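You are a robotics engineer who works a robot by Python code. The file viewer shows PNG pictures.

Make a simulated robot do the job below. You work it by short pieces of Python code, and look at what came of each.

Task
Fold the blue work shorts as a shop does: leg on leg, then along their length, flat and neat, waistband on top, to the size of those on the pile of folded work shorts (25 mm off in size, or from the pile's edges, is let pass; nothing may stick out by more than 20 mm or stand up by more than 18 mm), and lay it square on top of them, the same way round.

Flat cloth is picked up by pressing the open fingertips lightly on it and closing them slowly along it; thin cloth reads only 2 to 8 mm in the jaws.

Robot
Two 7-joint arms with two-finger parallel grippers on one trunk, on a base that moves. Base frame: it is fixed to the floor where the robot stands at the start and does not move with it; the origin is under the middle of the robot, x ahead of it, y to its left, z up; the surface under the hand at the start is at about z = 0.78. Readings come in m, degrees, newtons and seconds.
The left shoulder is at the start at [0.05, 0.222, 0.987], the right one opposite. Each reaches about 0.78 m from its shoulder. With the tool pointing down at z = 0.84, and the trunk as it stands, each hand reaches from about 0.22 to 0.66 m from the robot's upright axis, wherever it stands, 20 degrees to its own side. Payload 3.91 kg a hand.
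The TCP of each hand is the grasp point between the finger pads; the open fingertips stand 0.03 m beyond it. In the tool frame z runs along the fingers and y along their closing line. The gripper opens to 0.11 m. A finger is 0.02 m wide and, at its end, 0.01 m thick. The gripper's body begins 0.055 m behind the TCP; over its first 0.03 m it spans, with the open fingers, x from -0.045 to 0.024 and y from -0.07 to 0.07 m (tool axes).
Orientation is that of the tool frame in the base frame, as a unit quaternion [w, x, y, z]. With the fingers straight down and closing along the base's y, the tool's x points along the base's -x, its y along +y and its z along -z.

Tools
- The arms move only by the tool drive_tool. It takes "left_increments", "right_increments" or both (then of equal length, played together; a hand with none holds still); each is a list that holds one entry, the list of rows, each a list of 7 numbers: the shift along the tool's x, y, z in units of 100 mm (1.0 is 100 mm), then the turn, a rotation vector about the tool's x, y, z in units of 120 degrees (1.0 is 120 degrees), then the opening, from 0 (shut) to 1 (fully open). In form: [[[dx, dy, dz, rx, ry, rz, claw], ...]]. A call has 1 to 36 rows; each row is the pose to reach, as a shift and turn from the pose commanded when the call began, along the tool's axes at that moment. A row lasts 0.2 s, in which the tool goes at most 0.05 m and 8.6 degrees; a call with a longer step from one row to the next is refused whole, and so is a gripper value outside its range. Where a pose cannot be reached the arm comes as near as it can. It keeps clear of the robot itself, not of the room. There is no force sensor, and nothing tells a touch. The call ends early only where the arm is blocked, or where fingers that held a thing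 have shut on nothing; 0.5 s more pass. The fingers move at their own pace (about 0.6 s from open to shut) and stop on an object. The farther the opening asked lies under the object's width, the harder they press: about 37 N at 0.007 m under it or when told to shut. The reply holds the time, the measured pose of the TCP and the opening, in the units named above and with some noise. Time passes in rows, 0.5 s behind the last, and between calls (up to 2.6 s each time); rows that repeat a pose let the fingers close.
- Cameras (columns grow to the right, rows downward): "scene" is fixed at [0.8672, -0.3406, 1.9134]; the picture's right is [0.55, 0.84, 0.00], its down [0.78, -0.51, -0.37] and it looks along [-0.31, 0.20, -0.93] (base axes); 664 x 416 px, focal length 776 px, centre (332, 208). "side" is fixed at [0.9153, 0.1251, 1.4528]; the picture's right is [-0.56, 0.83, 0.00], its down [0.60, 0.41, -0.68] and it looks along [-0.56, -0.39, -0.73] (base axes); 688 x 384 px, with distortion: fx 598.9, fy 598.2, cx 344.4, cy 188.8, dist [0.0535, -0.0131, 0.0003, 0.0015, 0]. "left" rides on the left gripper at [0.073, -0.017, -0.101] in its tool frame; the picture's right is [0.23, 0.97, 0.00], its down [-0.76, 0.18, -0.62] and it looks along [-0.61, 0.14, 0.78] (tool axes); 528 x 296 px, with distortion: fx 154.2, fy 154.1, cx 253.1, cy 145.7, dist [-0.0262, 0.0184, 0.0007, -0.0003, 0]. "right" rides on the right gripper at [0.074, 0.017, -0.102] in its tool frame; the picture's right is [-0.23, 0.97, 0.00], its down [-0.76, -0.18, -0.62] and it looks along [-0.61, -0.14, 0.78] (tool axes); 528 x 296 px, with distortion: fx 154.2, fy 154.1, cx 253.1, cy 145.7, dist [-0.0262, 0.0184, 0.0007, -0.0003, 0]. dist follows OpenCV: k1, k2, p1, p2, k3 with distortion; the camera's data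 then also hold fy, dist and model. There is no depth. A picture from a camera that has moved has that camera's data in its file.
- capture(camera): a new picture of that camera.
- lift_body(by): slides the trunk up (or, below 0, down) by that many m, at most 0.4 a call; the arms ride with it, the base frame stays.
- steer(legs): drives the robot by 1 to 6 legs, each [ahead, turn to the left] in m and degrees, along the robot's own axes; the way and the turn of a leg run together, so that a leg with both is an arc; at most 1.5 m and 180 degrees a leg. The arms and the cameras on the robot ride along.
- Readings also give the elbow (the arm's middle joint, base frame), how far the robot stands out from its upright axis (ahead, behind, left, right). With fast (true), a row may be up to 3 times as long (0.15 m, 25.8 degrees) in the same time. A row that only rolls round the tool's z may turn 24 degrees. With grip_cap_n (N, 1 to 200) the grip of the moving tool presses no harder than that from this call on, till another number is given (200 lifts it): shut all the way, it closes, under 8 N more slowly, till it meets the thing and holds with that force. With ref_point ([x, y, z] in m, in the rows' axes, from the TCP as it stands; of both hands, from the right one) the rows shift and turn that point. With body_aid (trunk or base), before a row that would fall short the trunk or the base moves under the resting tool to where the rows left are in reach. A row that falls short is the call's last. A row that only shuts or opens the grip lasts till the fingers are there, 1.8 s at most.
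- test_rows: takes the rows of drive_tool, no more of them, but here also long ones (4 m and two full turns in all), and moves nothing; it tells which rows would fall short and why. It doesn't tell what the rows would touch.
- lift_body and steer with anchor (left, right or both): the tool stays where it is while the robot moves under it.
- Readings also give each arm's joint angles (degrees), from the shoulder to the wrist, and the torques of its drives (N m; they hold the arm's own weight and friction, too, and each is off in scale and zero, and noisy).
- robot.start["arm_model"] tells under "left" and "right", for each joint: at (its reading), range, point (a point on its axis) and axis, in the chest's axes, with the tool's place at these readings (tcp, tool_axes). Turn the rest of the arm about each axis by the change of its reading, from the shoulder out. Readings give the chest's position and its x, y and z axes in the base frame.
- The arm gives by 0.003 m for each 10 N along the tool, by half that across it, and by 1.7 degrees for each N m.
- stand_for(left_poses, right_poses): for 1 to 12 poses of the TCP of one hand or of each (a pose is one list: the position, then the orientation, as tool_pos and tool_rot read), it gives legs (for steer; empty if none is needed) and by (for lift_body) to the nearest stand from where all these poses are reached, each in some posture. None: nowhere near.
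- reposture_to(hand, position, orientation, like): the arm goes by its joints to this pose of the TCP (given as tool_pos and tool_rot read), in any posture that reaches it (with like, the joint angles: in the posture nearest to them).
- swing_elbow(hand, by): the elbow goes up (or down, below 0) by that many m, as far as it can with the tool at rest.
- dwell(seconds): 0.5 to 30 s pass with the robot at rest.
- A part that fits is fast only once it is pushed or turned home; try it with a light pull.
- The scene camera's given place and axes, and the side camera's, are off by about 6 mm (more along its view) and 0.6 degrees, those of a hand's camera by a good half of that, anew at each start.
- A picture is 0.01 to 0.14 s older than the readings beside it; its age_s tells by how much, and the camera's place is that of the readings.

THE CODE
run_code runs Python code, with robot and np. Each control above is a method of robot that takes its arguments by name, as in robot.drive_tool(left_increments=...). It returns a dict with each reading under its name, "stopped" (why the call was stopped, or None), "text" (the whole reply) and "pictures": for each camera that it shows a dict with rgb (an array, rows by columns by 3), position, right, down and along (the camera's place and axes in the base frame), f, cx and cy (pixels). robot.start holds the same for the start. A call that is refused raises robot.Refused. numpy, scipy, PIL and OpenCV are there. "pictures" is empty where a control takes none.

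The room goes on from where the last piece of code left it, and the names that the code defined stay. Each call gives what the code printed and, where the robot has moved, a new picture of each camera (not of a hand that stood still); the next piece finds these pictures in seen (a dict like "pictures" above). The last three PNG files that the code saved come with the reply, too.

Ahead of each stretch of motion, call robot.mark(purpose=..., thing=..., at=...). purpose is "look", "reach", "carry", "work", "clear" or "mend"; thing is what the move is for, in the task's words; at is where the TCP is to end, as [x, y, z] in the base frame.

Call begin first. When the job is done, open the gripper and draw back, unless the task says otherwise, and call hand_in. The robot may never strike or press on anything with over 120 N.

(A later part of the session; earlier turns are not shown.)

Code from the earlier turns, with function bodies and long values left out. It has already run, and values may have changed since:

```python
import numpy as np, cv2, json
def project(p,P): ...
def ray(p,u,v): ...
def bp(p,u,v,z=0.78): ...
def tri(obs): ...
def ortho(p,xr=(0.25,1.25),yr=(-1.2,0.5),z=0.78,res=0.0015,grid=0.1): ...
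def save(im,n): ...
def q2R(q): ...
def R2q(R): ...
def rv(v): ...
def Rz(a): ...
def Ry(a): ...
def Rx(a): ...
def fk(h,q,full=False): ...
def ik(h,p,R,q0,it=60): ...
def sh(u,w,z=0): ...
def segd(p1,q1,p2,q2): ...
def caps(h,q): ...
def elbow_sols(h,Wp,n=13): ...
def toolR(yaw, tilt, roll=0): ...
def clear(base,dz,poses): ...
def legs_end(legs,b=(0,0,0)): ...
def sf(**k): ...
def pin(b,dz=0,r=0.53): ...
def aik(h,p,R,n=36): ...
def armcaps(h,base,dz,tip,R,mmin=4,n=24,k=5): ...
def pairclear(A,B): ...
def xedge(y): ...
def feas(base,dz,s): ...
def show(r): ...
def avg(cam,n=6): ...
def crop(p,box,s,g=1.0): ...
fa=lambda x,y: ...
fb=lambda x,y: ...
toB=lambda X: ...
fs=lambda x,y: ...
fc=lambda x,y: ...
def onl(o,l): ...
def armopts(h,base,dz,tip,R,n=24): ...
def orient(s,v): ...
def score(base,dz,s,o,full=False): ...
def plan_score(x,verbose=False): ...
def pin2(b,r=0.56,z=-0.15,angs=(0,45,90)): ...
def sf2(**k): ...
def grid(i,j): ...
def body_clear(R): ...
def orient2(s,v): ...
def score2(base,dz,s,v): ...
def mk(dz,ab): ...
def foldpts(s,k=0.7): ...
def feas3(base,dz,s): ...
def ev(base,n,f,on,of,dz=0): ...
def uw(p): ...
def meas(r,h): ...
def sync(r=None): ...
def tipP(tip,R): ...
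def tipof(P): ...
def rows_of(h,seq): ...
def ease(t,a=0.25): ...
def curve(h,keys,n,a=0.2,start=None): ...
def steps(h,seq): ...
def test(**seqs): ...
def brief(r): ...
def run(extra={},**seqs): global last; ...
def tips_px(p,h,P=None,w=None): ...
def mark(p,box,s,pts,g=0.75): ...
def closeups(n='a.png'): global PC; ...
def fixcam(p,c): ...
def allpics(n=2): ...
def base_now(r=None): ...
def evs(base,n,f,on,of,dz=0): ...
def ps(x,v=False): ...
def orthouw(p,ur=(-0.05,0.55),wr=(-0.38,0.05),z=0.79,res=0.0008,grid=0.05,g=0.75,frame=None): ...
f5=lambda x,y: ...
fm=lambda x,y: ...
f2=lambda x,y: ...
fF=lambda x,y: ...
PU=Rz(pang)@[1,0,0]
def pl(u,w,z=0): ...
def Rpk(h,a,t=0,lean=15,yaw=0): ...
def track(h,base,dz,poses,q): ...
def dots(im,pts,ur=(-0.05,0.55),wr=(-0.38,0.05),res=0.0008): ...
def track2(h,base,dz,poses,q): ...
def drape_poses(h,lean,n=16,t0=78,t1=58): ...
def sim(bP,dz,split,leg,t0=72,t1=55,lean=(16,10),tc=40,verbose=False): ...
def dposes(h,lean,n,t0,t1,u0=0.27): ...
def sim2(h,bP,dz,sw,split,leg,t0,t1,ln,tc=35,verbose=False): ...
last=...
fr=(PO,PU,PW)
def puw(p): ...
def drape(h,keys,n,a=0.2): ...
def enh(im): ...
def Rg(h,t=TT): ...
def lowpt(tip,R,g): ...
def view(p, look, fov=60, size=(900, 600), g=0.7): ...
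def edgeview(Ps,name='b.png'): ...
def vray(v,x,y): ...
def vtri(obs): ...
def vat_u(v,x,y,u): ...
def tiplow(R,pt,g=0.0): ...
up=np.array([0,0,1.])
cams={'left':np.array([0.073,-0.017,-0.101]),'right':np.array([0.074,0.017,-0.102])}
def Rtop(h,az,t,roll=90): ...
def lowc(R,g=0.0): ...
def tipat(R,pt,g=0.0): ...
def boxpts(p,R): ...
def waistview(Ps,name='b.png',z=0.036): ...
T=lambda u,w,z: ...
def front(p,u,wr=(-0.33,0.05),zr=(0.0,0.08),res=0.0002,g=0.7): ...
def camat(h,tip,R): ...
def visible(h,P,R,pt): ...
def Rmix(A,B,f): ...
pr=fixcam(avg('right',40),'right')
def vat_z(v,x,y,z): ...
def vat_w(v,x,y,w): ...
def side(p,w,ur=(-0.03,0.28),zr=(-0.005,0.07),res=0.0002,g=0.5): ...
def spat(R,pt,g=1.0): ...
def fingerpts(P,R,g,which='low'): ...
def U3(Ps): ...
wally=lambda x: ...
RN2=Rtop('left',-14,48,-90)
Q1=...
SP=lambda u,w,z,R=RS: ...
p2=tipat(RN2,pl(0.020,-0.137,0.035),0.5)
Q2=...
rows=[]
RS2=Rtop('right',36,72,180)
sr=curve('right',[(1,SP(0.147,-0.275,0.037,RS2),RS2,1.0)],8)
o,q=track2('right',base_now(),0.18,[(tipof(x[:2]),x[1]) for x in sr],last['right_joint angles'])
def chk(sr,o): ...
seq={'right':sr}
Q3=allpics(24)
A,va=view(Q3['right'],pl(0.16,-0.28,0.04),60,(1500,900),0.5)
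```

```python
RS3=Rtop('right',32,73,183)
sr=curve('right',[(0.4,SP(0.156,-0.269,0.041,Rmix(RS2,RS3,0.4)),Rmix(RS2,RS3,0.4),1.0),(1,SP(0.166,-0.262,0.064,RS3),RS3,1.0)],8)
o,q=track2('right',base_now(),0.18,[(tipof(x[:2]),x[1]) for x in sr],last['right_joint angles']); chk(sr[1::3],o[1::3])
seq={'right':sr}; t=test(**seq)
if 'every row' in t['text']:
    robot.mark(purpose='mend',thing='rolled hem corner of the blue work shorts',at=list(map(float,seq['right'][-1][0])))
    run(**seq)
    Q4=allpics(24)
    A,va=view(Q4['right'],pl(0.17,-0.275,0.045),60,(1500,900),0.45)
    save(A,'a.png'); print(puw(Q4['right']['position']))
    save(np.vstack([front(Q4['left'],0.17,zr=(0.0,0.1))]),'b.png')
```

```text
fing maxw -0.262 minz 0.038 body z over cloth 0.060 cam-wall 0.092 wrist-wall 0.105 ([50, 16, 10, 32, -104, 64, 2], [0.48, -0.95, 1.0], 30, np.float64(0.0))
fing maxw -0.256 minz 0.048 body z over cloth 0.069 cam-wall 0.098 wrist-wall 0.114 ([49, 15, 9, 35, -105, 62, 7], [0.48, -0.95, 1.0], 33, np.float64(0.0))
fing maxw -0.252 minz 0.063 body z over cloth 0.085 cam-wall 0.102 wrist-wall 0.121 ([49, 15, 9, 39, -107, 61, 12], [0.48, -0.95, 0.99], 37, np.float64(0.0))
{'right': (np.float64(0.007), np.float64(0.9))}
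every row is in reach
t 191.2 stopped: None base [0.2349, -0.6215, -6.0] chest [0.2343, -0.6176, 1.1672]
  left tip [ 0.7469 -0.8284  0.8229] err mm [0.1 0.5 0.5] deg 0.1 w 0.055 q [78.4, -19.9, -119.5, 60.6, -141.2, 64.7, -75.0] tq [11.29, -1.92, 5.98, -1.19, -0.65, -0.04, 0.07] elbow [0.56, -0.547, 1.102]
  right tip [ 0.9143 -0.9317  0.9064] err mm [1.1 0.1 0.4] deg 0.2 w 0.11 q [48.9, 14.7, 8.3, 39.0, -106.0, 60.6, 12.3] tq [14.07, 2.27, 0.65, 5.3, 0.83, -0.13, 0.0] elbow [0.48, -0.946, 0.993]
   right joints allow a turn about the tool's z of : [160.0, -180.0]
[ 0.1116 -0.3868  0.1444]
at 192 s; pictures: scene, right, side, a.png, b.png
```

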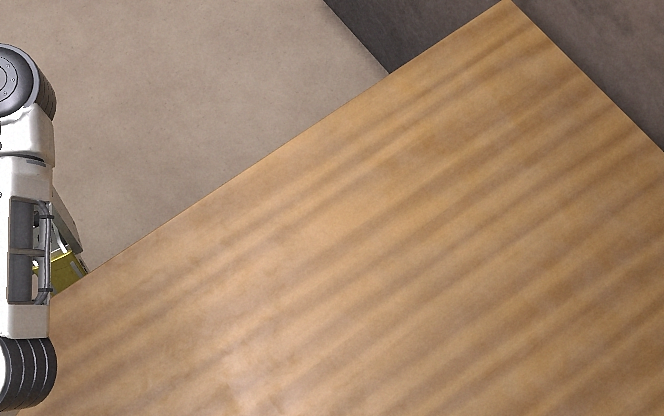

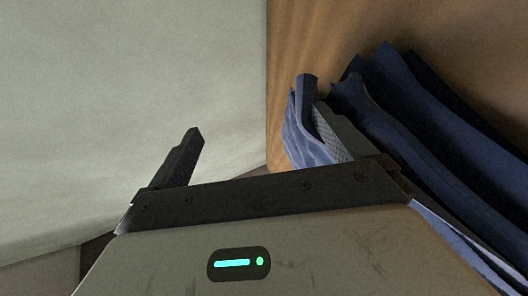

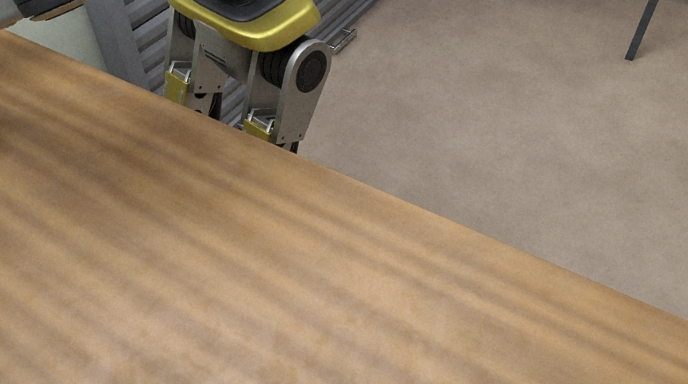

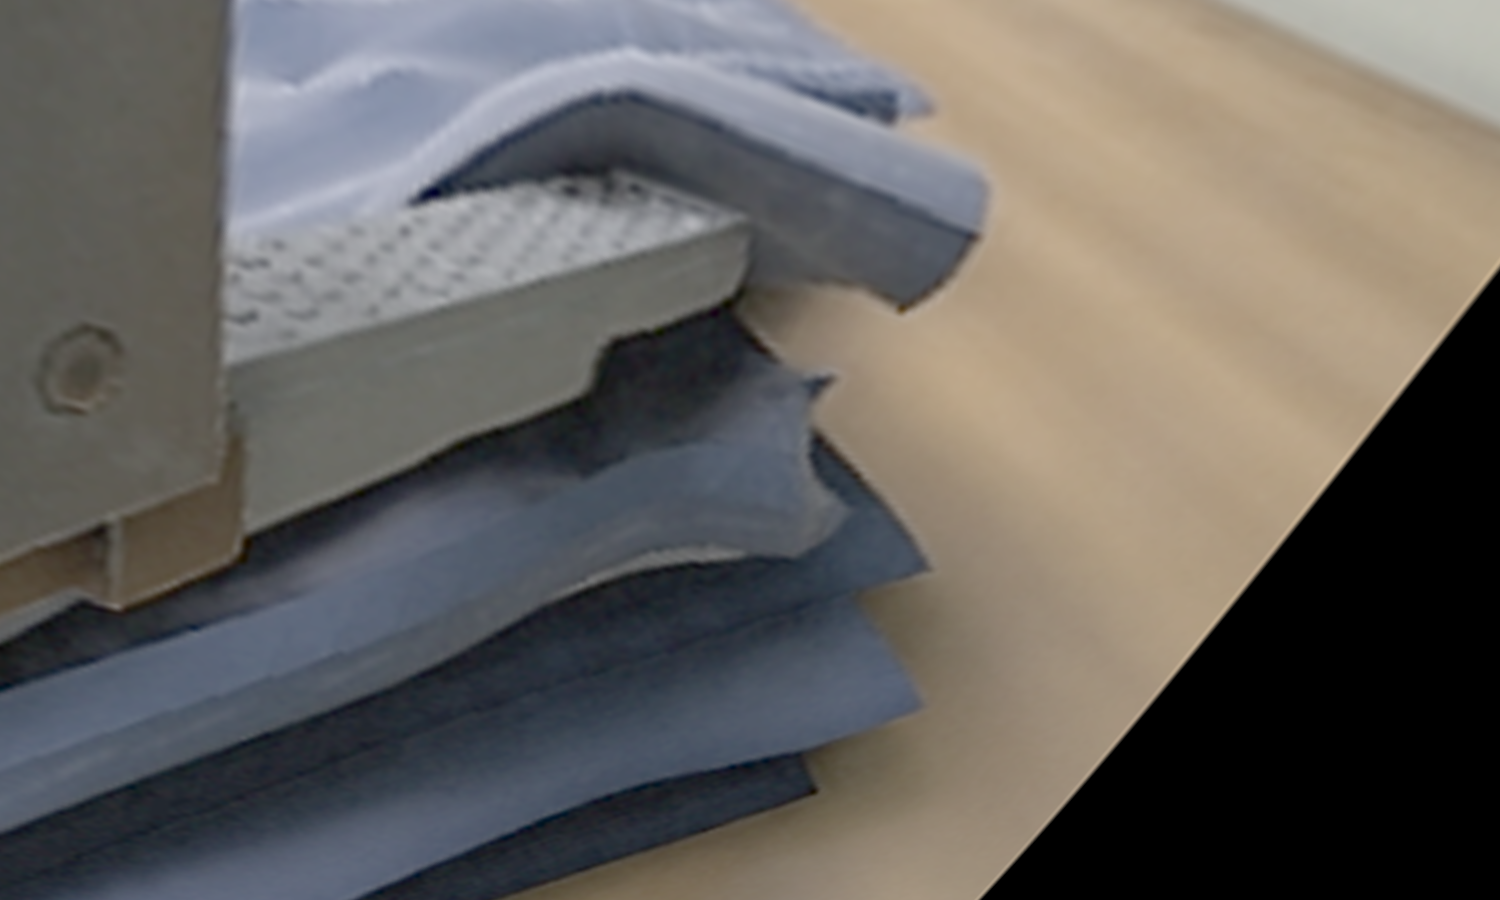

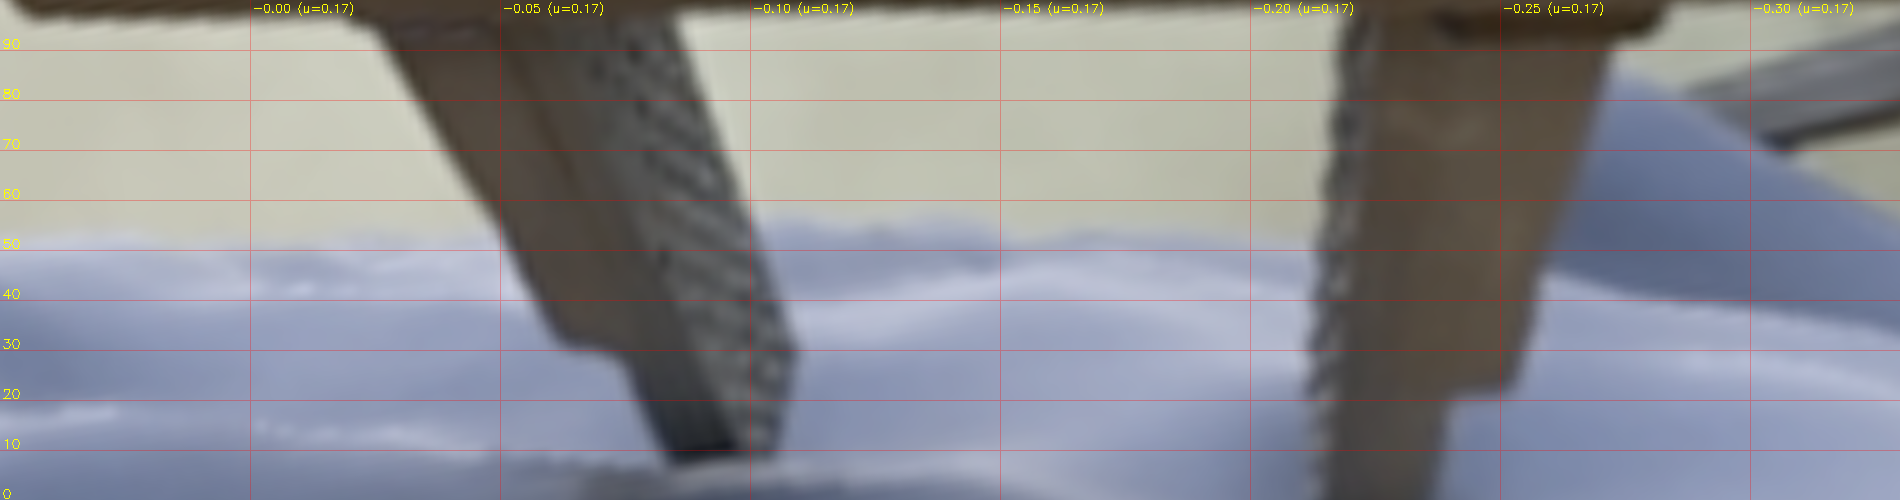

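```python
p4=fixcam(avg('right',50),'right')
A,va=view(p4,pl(0.175,-0.27,0.03),30,(1100,900),0.42)
O1=orthouw(p4,(0.04,0.24),(-0.33,-0.19),z=0.78+0.028,frame=fr,res=0.000222,grid=0.02,g=0.42)
save(np.hstack([enh(A),enh(O1)[:900]]),'a.png')
save(np.hstack([side(p,-0.275,ur=(0.08,0.23),zr=(0.005,0.07),res=0.0002,g=0.4) for p in(Q3['right'],p4)]),'b.png')
```

```text
at 192 s; pictures: a.png, b.png
```

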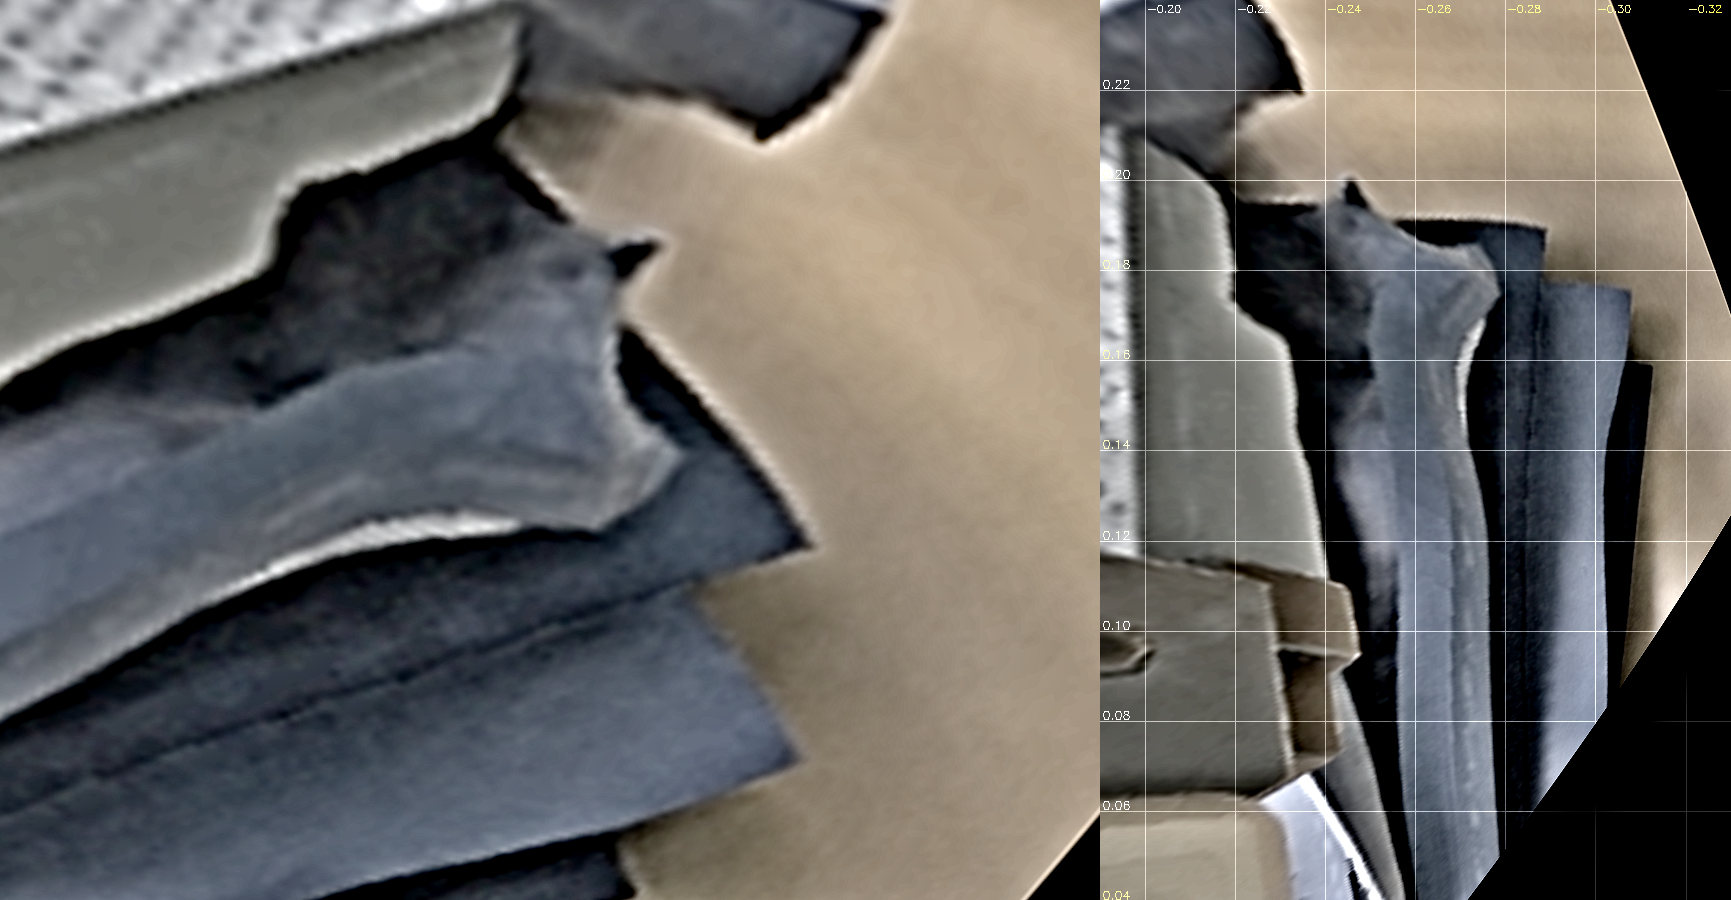

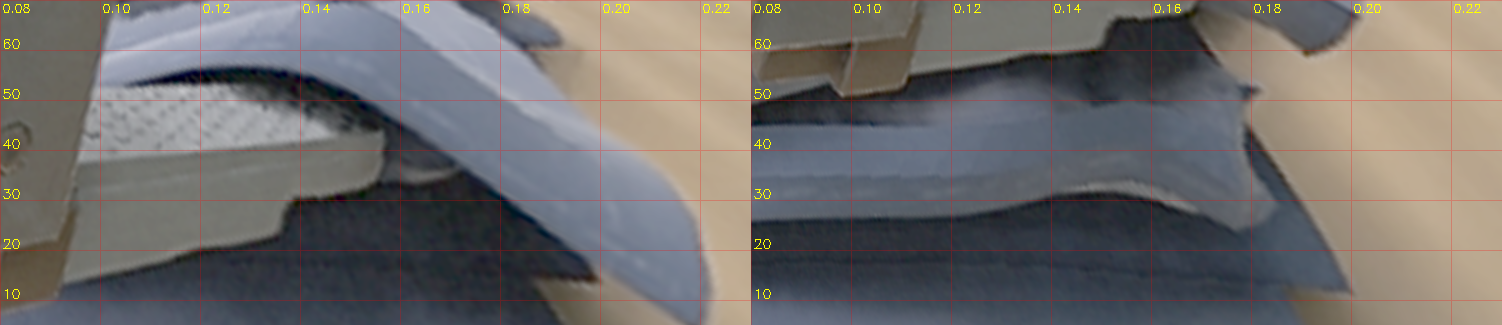

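```python
Ra=Rtop('right',27,74,181); Rb_=Rtop('right',20,74,180); Rc=Rtop('right',10,74,180)
sr=curve('right',[(0.35,SP(0.169,-0.263,0.030,Ra),Ra,1.0),(0.62,SP(0.188,-0.273,0.028,Rb_),Rb_,1.0),(1,SP(0.186,-0.326,0.032,Rc),Rc,1.0)],16)
o,q=track2('right',base_now(),0.18,[(tipof(x[:2]),x[1]) for x in sr],last['right_joint angles']); chk(sr[1::2],o[1::2])
RN3=Rtop('left',-8,47,-90)
p3=tipat(RN3,pl(0.046,-0.046,0.034),0.5)
sl=curve('left',[(0.25,p2+up*0.032,RN2,0.5),(0.68,p3+up*0.038,RN3,0.5),(1,p3,RN3,0.5)],16)
seq={'left':sl,'right':sr}; t=test(**seq)
print(U3(fingerpts(*sl[-1],'low'))[:4].round(3),U3(fingerpts(*sl[-1],'up'))[:4].round(3))
```

```text
fing maxw -0.252 minz 0.057 body z over cloth 0.078 cam-wall 0.103 wrist-wall 0.123 ([48, 14, 9, 39, -106, 60, 11], [0.48, -0.94, 0.99], 37, np.float64(0.0))
fing maxw -0.252 minz 0.040 body z over cloth 0.060 cam-wall 0.105 wrist-wall 0.128 ([47, 13, 10, 38, -105, 57, 8], [0.47, -0.94, 0.98], 36, np.float64(0.0))
fing maxw -0.253 minz 0.030 body z over cloth 0.049 cam-wall 0.107 wrist-wall 0.135 ([45, 13, 10, 39, -105, 54, 7], [0.47, -0.94, 0.98], 36, np.float64(0.0))
fing maxw -0.257 minz 0.028 body z over cloth 0.047 cam-wall 0.109 wrist-wall 0.143 ([46, 11, 10, 38, -106, 50, 7], [0.47, -0.93, 0.98], 34, np.float64(0.0))
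fing maxw -0.265 minz 0.028 body z over cloth 0.047 cam-wall 0.107 wrist-wall 0.149 ([46, 11, 11, 37, -107, 45, 8], [0.48, -0.93, 0.98], 34, np.float64(0.0))
fing maxw -0.282 minz 0.029 body z over cloth 0.048 cam-wall 0.095 wrist-wall 0.145 ([45, 11, 11, 39, -109, 42, 11], [0.47, -0.93, 0.98], 34, np.float64(0.0))
fing maxw -0.306 minz 0.031 body z over cloth 0.050 cam-wall 0.077 wrist-wall 0.133 ([46, 12, 12, 38, -109, 40, 12], [0.47, -0.93, 0.98], 35, np.float64(0.0))
fing maxw -0.316 minz 0.032 body z over cloth 0.051 cam-wall 0.070 wrist-wall 0.127 ([46, 13, 12, 38, -109, 39, 12], [0.47, -0.94, 0.98], 36, np.float64(0.0))
{'left': (np.float64(0.025), np.float64(1.1)), 'right': (np.float64(0.012), np.float64(2.1))}
every row is in reach
[[ 0.056 -0.075  0.049]
 [ 0.054 -0.085  0.049]
 [ 0.043 -0.073  0.061]
 [ 0.041 -0.088  0.061]] [[ 0.063 -0.021  0.049]
 [ 0.065 -0.011  0.049]
 [ 0.05  -0.019  0.061]
 [ 0.052 -0.004  0.061]]
at 192 s; pictures: scene, side
```

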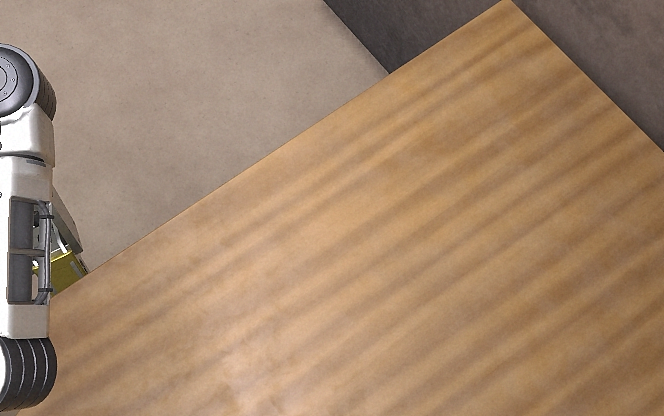

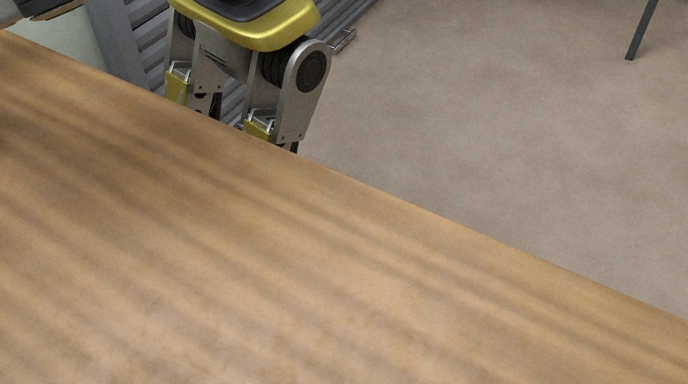

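```python
Ra=Rtop('right',31,73,182); Rb_=Rtop('right',27,74,180); Rc=Rtop('right',13,74,180)
sr=curve('right',[(0.35,SP(0.169,-0.263,0.030,Ra),Ra,1.0),(0.62,SP(0.186,-0.275,0.028,Rb_),Rb_,1.0),(1,SP(0.182,-0.324,0.032,Rc),Rc,1.0)],16)
o,q=track2('right',base_now(),0.18,[(tipof(x[:2]),x[1]) for x in sr],last['right_joint angles']); chk(sr[5::3],o[5::3])
p3=tipat(RN3,pl(0.048,-0.042,0.034),0.5)
sl=curve('left',[(0.25,p2+up*0.032,RN2,0.5),(0.68,p3+up*0.038,RN3,0.5),(1,p3,RN3,0.5)],16)
seq={'left':sl,'right':sr}; t=test(**seq)
if 'every row' in t['text']:
    robot.mark(purpose='work',thing='hem corner and near fold of the blue work shorts',at=list(map(float,seq['right'][-1][0])))
    run(**seq)
    Q5=allpics(24)
    A,va=view(Q5['right'],pl(0.17,-0.28,0.04),60,(1500,900),0.45)
    save(A,'a.png'); print(puw(Q5['right']['position']),puw(Q5['left']['position']))
    save(np.vstack([front(Q5['left'],u) for u in(0.17,0.05,0.008)]),'b.png')
```

```text
fing maxw -0.253 minz 0.030 body z over cloth 0.051 cam-wall 0.103 wrist-wall 0.123 ([51, 14, 10, 29, -104, 58, 2], [0.49, -0.94, 1.0], 27, np.float64(0.0))
fing maxw -0.262 minz 0.028 body z over cloth 0.047 cam-wall 0.098 wrist-wall 0.125 ([56, 14, 12, 19, -102, 54, -5], [0.5, -0.94, 1.02], 17, np.float64(0.0))
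fing maxw -0.283 minz 0.029 body z over cloth 0.048 cam-wall 0.087 wrist-wall 0.128 ([49, 13, 11, 32, -105, 47, 4], [0.48, -0.94, 0.99], 30, np.float64(0.0))
fing maxw -0.311 minz 0.032 body z over cloth 0.050 cam-wall 0.068 wrist-wall 0.120 ([47, 14, 12, 36, -107, 43, 9], [0.47, -0.94, 0.98], 34, np.float64(0.0))
{'left': (np.float64(0.026), np.float64(1.1)), 'right': (np.float64(0.011), np.float64(2.9))}
every row is in reach
t 195.3 stopped: None base [0.2349, -0.6215, -6.0] chest [0.2343, -0.6176, 1.1667]
  left tip [ 0.7675 -0.7307  0.8221] err mm [0.2 0.6 0.6] deg 0.5 w 0.055 q [83.0, -4.9, -121.1, 78.4, -143.5, 68.5, -67.1] tq [11.18, -1.62, 6.42, -0.98, -0.71, -0.04, 0.08] elbow [0.593, -0.475, 1.12]
  right tip [ 0.9352 -0.995   0.8741] err mm [ 1.2  0.5 -0.5] deg 0.2 w 0.11 q [46.9, 13.3, 13.5, 35.9, -108.1, 42.9, 8.7] tq [13.94, 3.25, 0.54, 5.41, 0.69, -0.12, -0.03] elbow [0.475, -0.94, 0.984]
   left joints allow a turn about the tool's z of : [120.0, -260.0]
   right joints allow a turn about the tool's z of : [170.0, -180.0]
[ 0.0893 -0.4215  0.1138] [-0.0912 -0.0398  0.0766]
at 196 s; pictures: scene, right, left, side, a.png, b.png
```

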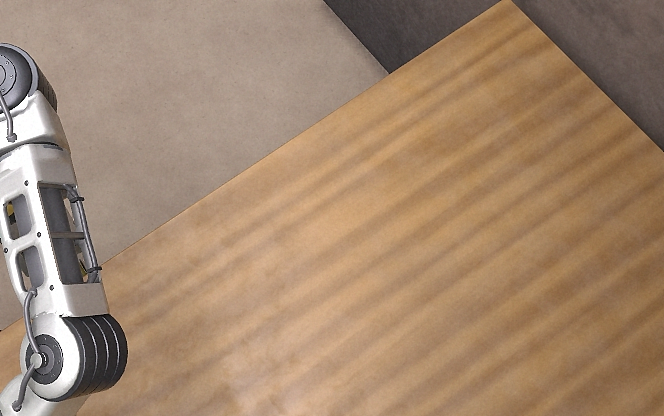

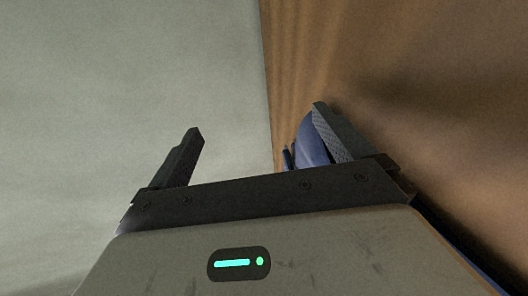

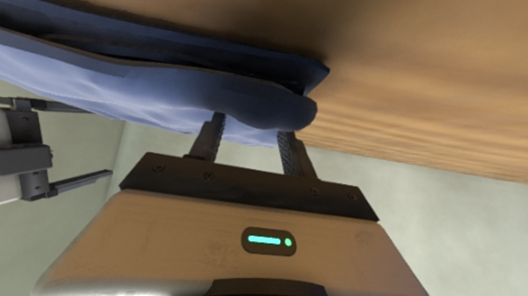

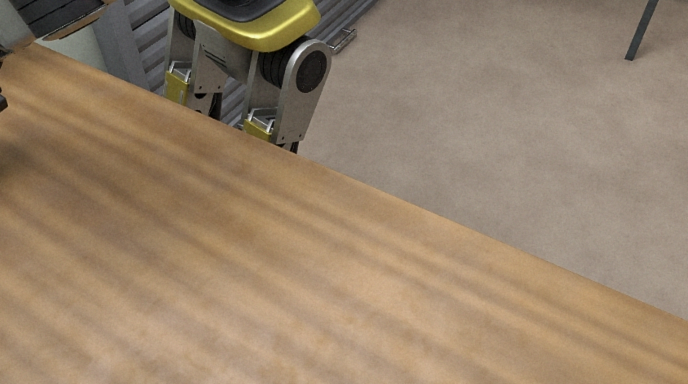

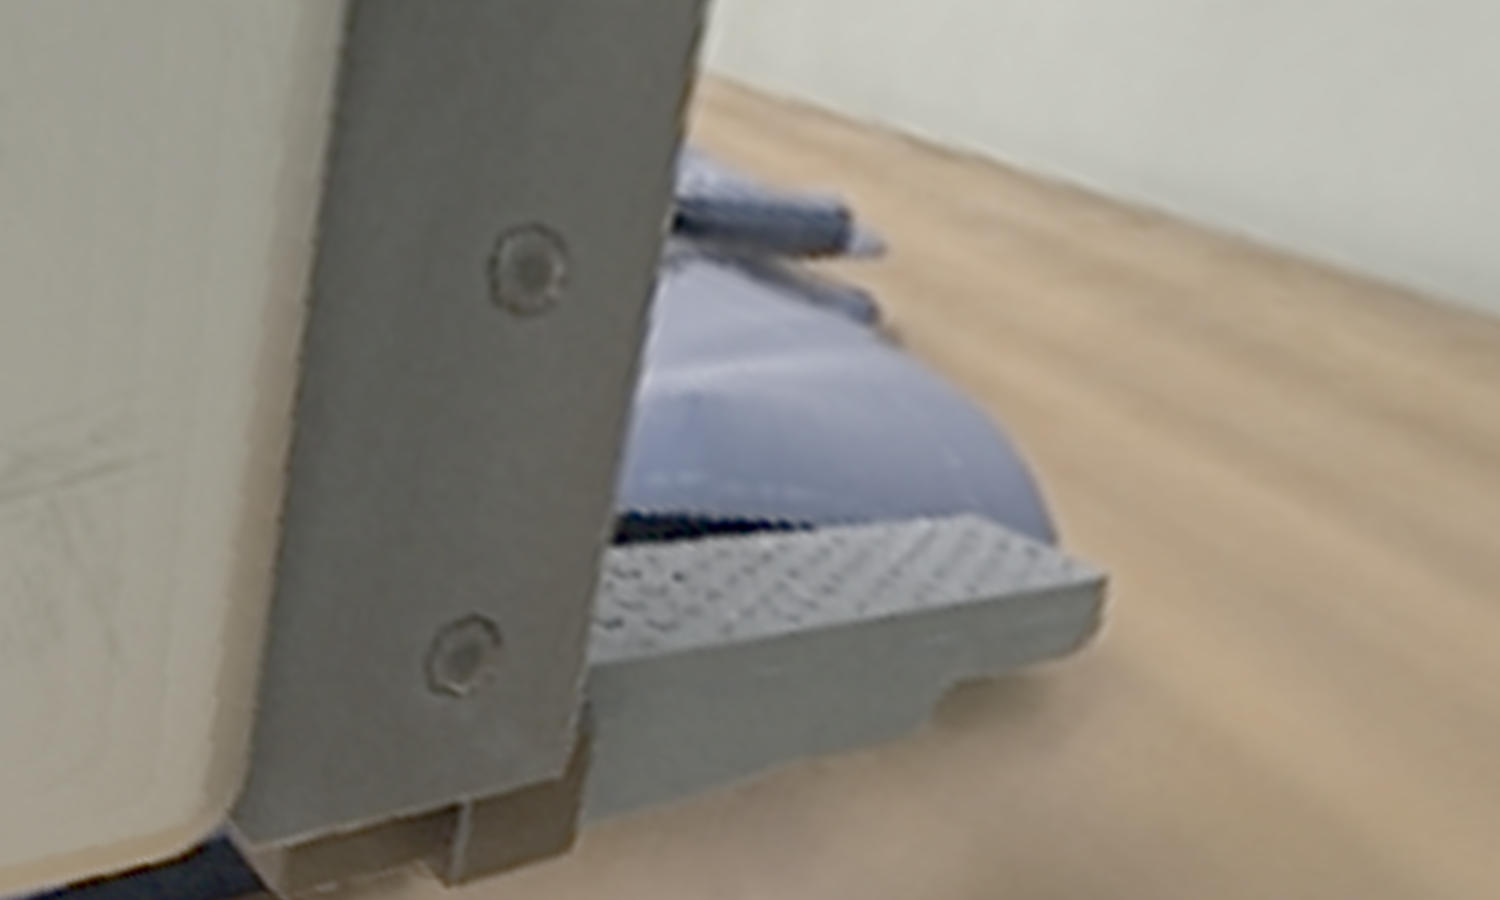

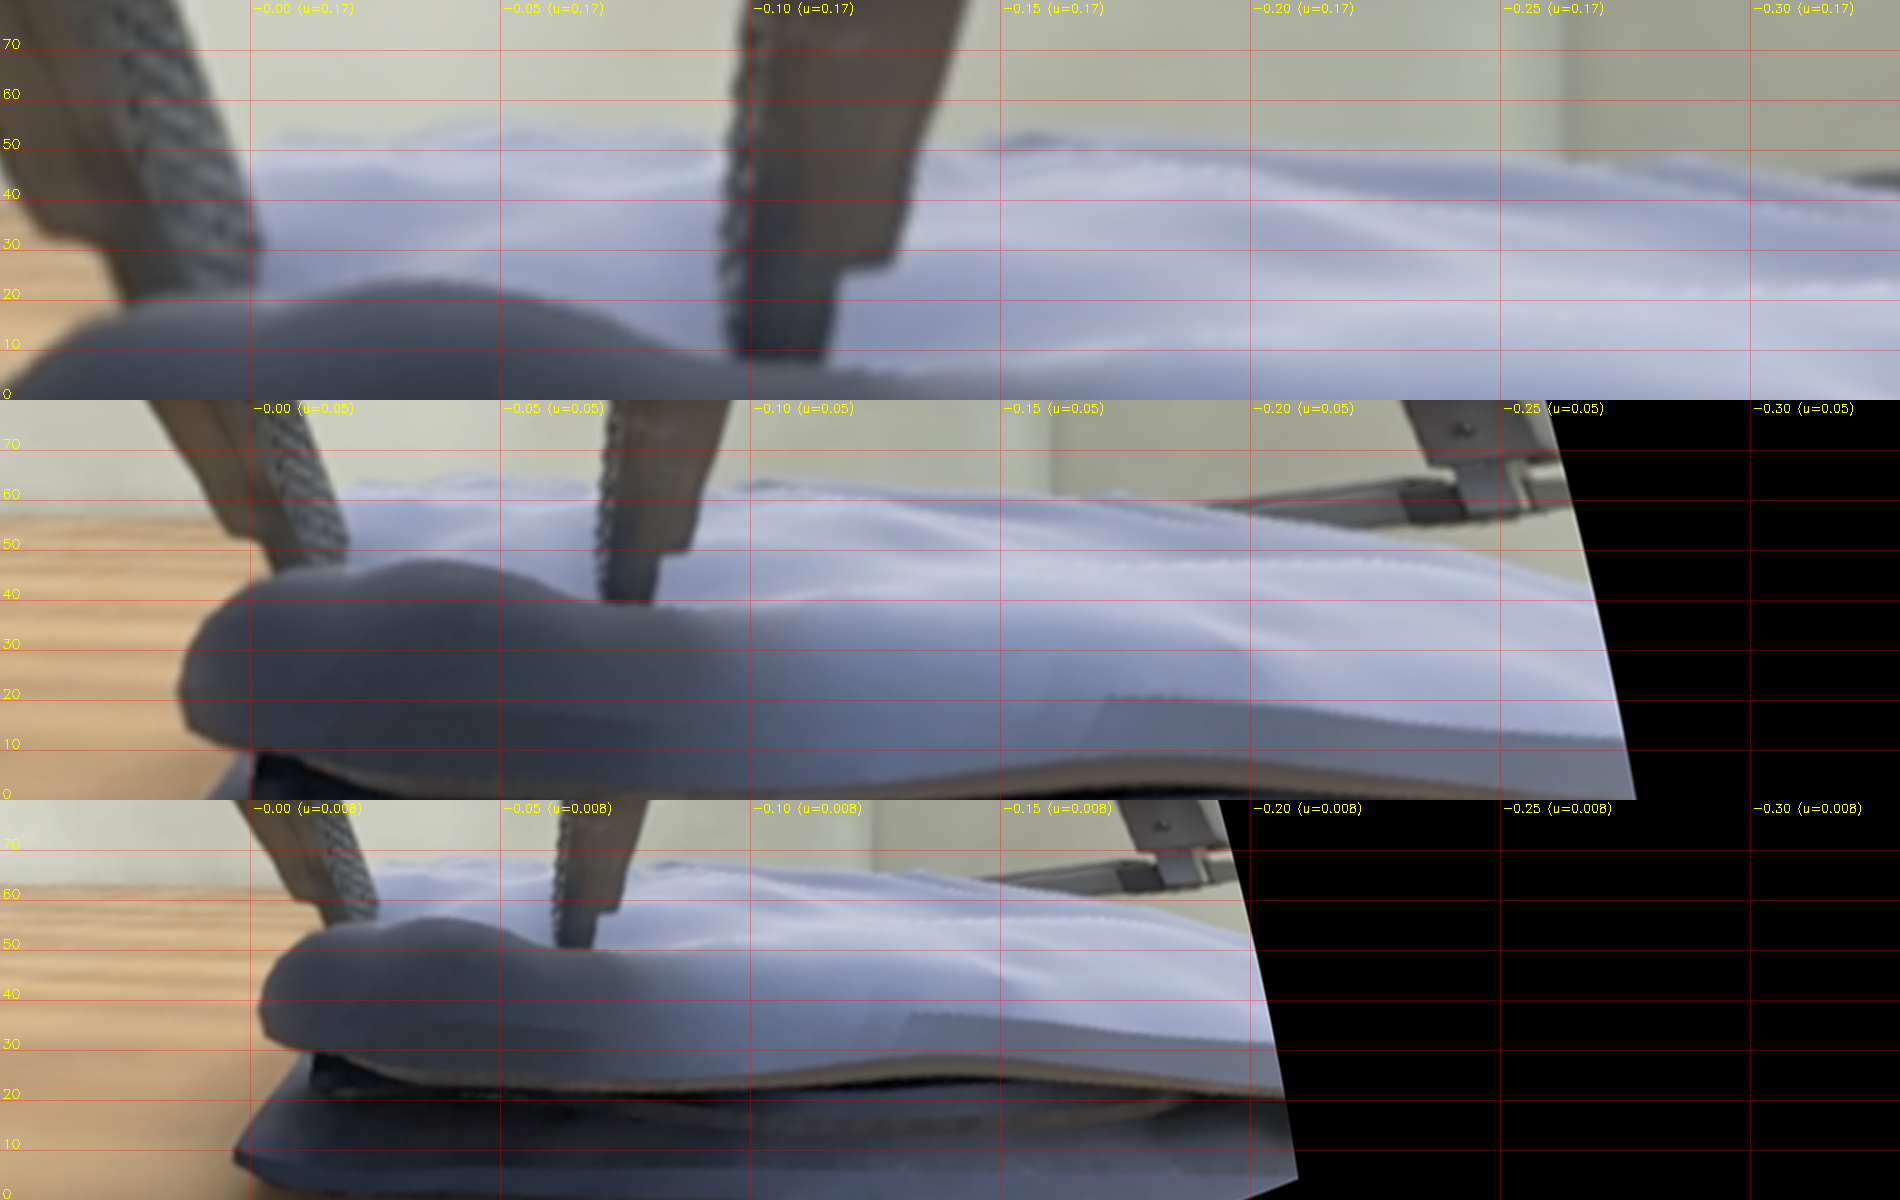

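```python
p=Q5['right']; Pm_,Rm_=meas(last,'right')
res=0.0001; zs=np.arange(-0.08,0.04,res); ys=np.arange(0.04,0.095,res); Y,Z=np.meshgrid(ys,zs,indexing='ij')
sg=-np.sign(Rm_[2,1])
Pn=Pm_+0.01*Rm_[:,0]+(sg*Y)[...,None]*Rm_[:,1]+Z[...,None]*Rm_[:,2]
uv=project(p,Pn).astype(np.float32)
im=cv2.remap(np.ascontiguousarray((255*(p['rgb']/255.)**0.5).astype(np.uint8)),uv[...,0],uv[...,1],cv2.INTER_CUBIC)
for y in np.arange(0.04,0.095,0.005):
    r_=int(round((y-0.04)/res)); cv2.line(im,(0,r_),(im.shape[1],r_),(255,0,0),1); cv2.putText(im,f'{y*1000:.0f}',(2,r_-2),0,0.45,(255,255,0),1)
for z in np.arange(-0.08,0.04,0.01):
    c=int(round((z+0.08)/res)); cv2.line(im,(c,0),(c,im.shape[0]),(255,0,0),1); cv2.putText(im,f'{z*1000:.0f}',(c+2,25),0,0.45,(255,255,0),1)
save(im,'a.png')
```

```text
at 196 s; pictures: a.png
```

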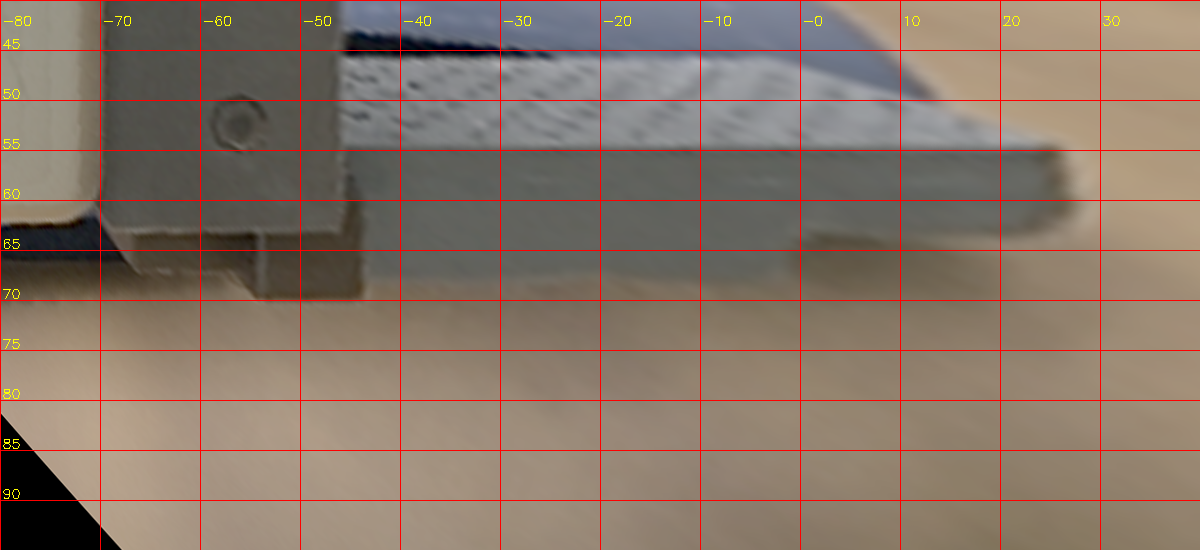

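```python
RF=Rtop('right',3,81,180)
sr=curve('right',[(0.3,SP(0.184,-0.320,0.060,Rmix(Rc,RF,0.4)),Rmix(Rc,RF,0.4),1.0),(0.62,SP(0.192,-0.278,0.064,RF),RF,1.0),(1,SP(0.192,-0.276,0.031,RF),RF,1.0)],14)
o,q=track2('right',base_now(),0.18,[(tipof(x[:2]),x[1]) for x in sr],last['right_joint angles']); chk(sr[1::3],o[1::3])
RO=Rtop('left',-20,55,-90)
ob=pl(-0.005,-0.035,0.072)
sl=curve('left',[(0.45,p3+up*0.033-PU*0.004,Rmix(RN3,RO,0.3),0.55),(1,ob,RO,0.9)],10); sl+=[sl[-1]]*4
o,q=track2('left',base_now(),0.18,[(tipof(x[:2]),x[1]) for x in sl],last['left_joint angles']); print(o[-1],camat('left',ob,RO))
seq={'left':sl,'right':sr}; t=test(**seq)
```

```text
Traceback (most recent call last):
  File "code121", line 2, in <module>
    sr=curve('right',[(0.3,SP(0.184,-0.320,0.060,Rmix(Rc,RF,0.4)),Rmix(Rc,RF,0.4),1.0),(0.62,SP(0.192,-0.278,0.064,RF),RF,1.0),(1,SP(0.192,-0.276,0.031,RF),RF,1.0)],14)
                           ~~^^^^^^^^^^^^^^^^^^^^^^^^^^^^^^^^^^^^
  File "code112", line 1, in <lambda>
    SP=lambda u,w,z,R=RS: spat(R,pl(u,w,z))
                                 ~~^^^^^^^
  File "code48", line 4, in pl
    def pl(u,w,z=0): return PO+u*PU+w*PW+z*Z
                            ~~~~~~~~~~~~^~~~
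ValueError: operands could not be broadcast together with shapes (3,) (550,1200)
at 196 s; pictures: none, as the robot has not moved
```

```python
Z=np.array([0,0,1.])
import types
names=set()
for f in (pl,puw,curve,run,brief,Rpk,toolR,rows_of,steps,test,meas,tipof,tipP,track2,ik,fk,base_now,project,ray,fixcam,orthouw,Rz,Ry,ease):
    names|=set(f.__code__.co_names)
for n in sorted(names):
    if n in globals() and not callable(globals()[n]) and not isinstance(globals()[n],types.ModuleType):
        v=globals()[n]; print(n,type(v).__name__,getattr(v,'shape',''), v if isinstance(v,np.ndarray) and v.size<=3 else '')
RF=Rtop('right',3,81,180)
sr=curve('right',[(0.3,SP(0.184,-0.320,0.060,Rmix(Rc,RF,0.4)),Rmix(Rc,RF,0.4),1.0),(0.62,SP(0.192,-0.278,0.064,RF),RF,1.0),(1,SP(0.192,-0.276,0.031,RF),RF,1.0)],14)
o,q=track2('right',base_now(),0.18,[(tipof(x[:2]),x[1]) for x in sr],last['right_joint angles']); chk(sr[1::3],o[1::3])
RO=Rtop('left',-20,55,-90)
ob=pl(-0.005,-0.035,0.072)
sl=curve('left',[(0.45,p3+up*0.033-PU*0.004,Rmix(RN3,RO,0.3),0.55),(1,ob,RO,0.9)],10); sl+=[sl[-1]]*4
o,q=track2('left',base_now(),0.18,[(tipof(x[:2]),x[1]) for x in sl],last['left_joint angles']); print(o[-1],camat('left',ob,RO))
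seq={'left':sl,'right':sr}; t=test(**seq)
```

```text
AM dict  
HN tuple  
O ndarray (3,) [ 0.452  -0.2265  0.78  ]
PO ndarray (3,) [ 0.709 -0.693  0.78 ]
PU ndarray (3,) [0.99663739 0.08193851 0.        ]
PW ndarray (3,) [-0.08193851  0.99663739  0.        ]
RD ndarray (3, 3) 
S dict  
U ndarray (3,) [0.99428217 0.10678469 0.        ]
W ndarray (3,) [-0.10678469  0.99428217  0.        ]
Z ndarray (3,) [0. 0. 1.]
cmd dict  
grip dict  
last dict  
r_ int  
robot Robot <function Robot.__getattr__.<locals>.call at 0x7f19b29f9300> 
fing maxw -0.313 minz 0.040 body z over cloth 0.058 cam-wall 0.069 wrist-wall 0.122 ([45, 13, 13, 40, -110, 42, 12], [0.47, -0.94, 0.98], 36, np.float64(0.0))
fing maxw -0.309 minz 0.060 body z over cloth 0.075 cam-wall 0.079 wrist-wall 0.138 ([41, 12, 12, 50, -114, 39, 20], [0.46, -0.93, 0.96], 35, np.float64(0.0))
fing maxw -0.269 minz 0.062 body z over cloth 0.073 cam-wall 0.127 wrist-wall 0.194 ([36, 5, 12, 59, -121, 30, 27], [0.44, -0.89, 0.94], 28, np.float64(0.0))
fing maxw -0.266 minz 0.047 body z over cloth 0.058 cam-wall 0.132 wrist-wall 0.199 ([35, 5, 11, 57, -117, 28, 22], [0.44, -0.89, 0.94], 28, np.float64(0.0))
fing maxw -0.266 minz 0.029 body z over cloth 0.039 cam-wall 0.132 wrist-wall 0.200 ([36, 4, 12, 53, -110, 27, 15], [0.44, -0.89, 0.94], 27, np.float64(0.0))
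([87, -1, -125, 100, -158, 76, -59], [0.6, -0.45, 1.14], 6, np.float64(0.0)) [-0.151   0.      0.0873]
{'left': (np.float64(0.017), np.float64(2.3)), 'right': (np.float64(0.017), np.float64(2.0))}
every row is in reach
at 196 s; pictures: scene, side
```

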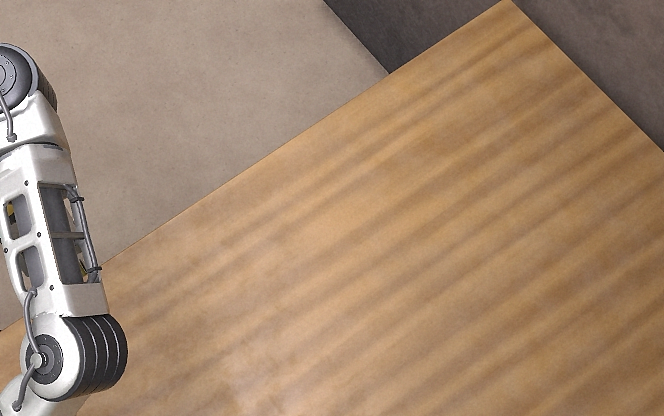

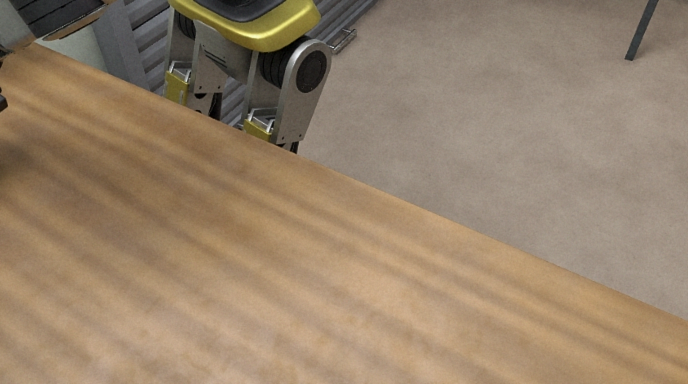

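```python
robot.mark(purpose='work',thing='hem of the blue work shorts',at=list(map(float,seq['right'][-1][0])))
run(**seq)
Q6=allpics(24)
A,va=view(Q6['right'],pl(0.17,-0.26,0.04),70,(1500,900),0.5)
save(A,'a.png'); print(puw(Q6['right']['position']),puw(Q6['left']['position']))
save(np.vstack([front(Q6['left'],u) for u in(0.226,0.05,0.008)]),'b.png')
```

```text
t 198.8 stopped: None base [0.2349, -0.6215, -6.0] chest [0.2343, -0.6176, 1.1667]
  left tip [ 0.7069 -0.7283  0.8522] err mm [0.  0.  0.2] deg 0.1 w 0.1 q [87.4, -0.5, -125.1, 100.6, -157.8, 75.5, -58.7] tq [11.13, -0.84, 6.89, -0.59, -0.85, 0.2, 0.05] elbow [0.601, -0.452, 1.142]
  right tip [ 0.9341 -0.951   0.8755] err mm [ 1.1 -0.2  0.3] deg 0.2 w 0.1098 q [35.7, 5.1, 10.9, 52.4, -109.2, 26.6, 14.5] tq [12.27, 1.35, 0.18, 5.15, 0.28, -0.21, -0.01] elbow [0.445, -0.894, 0.938]
   left joints allow a turn about the tool's z of : [140.0, -240.0]
   right joints allow a turn about the tool's z of : [200.0, -190.0]
[ 0.0746 -0.3572  0.0992] [-0.1502 -0.0006  0.0871]
at 199 s; pictures: scene, right, left, side, a.png, b.png
```

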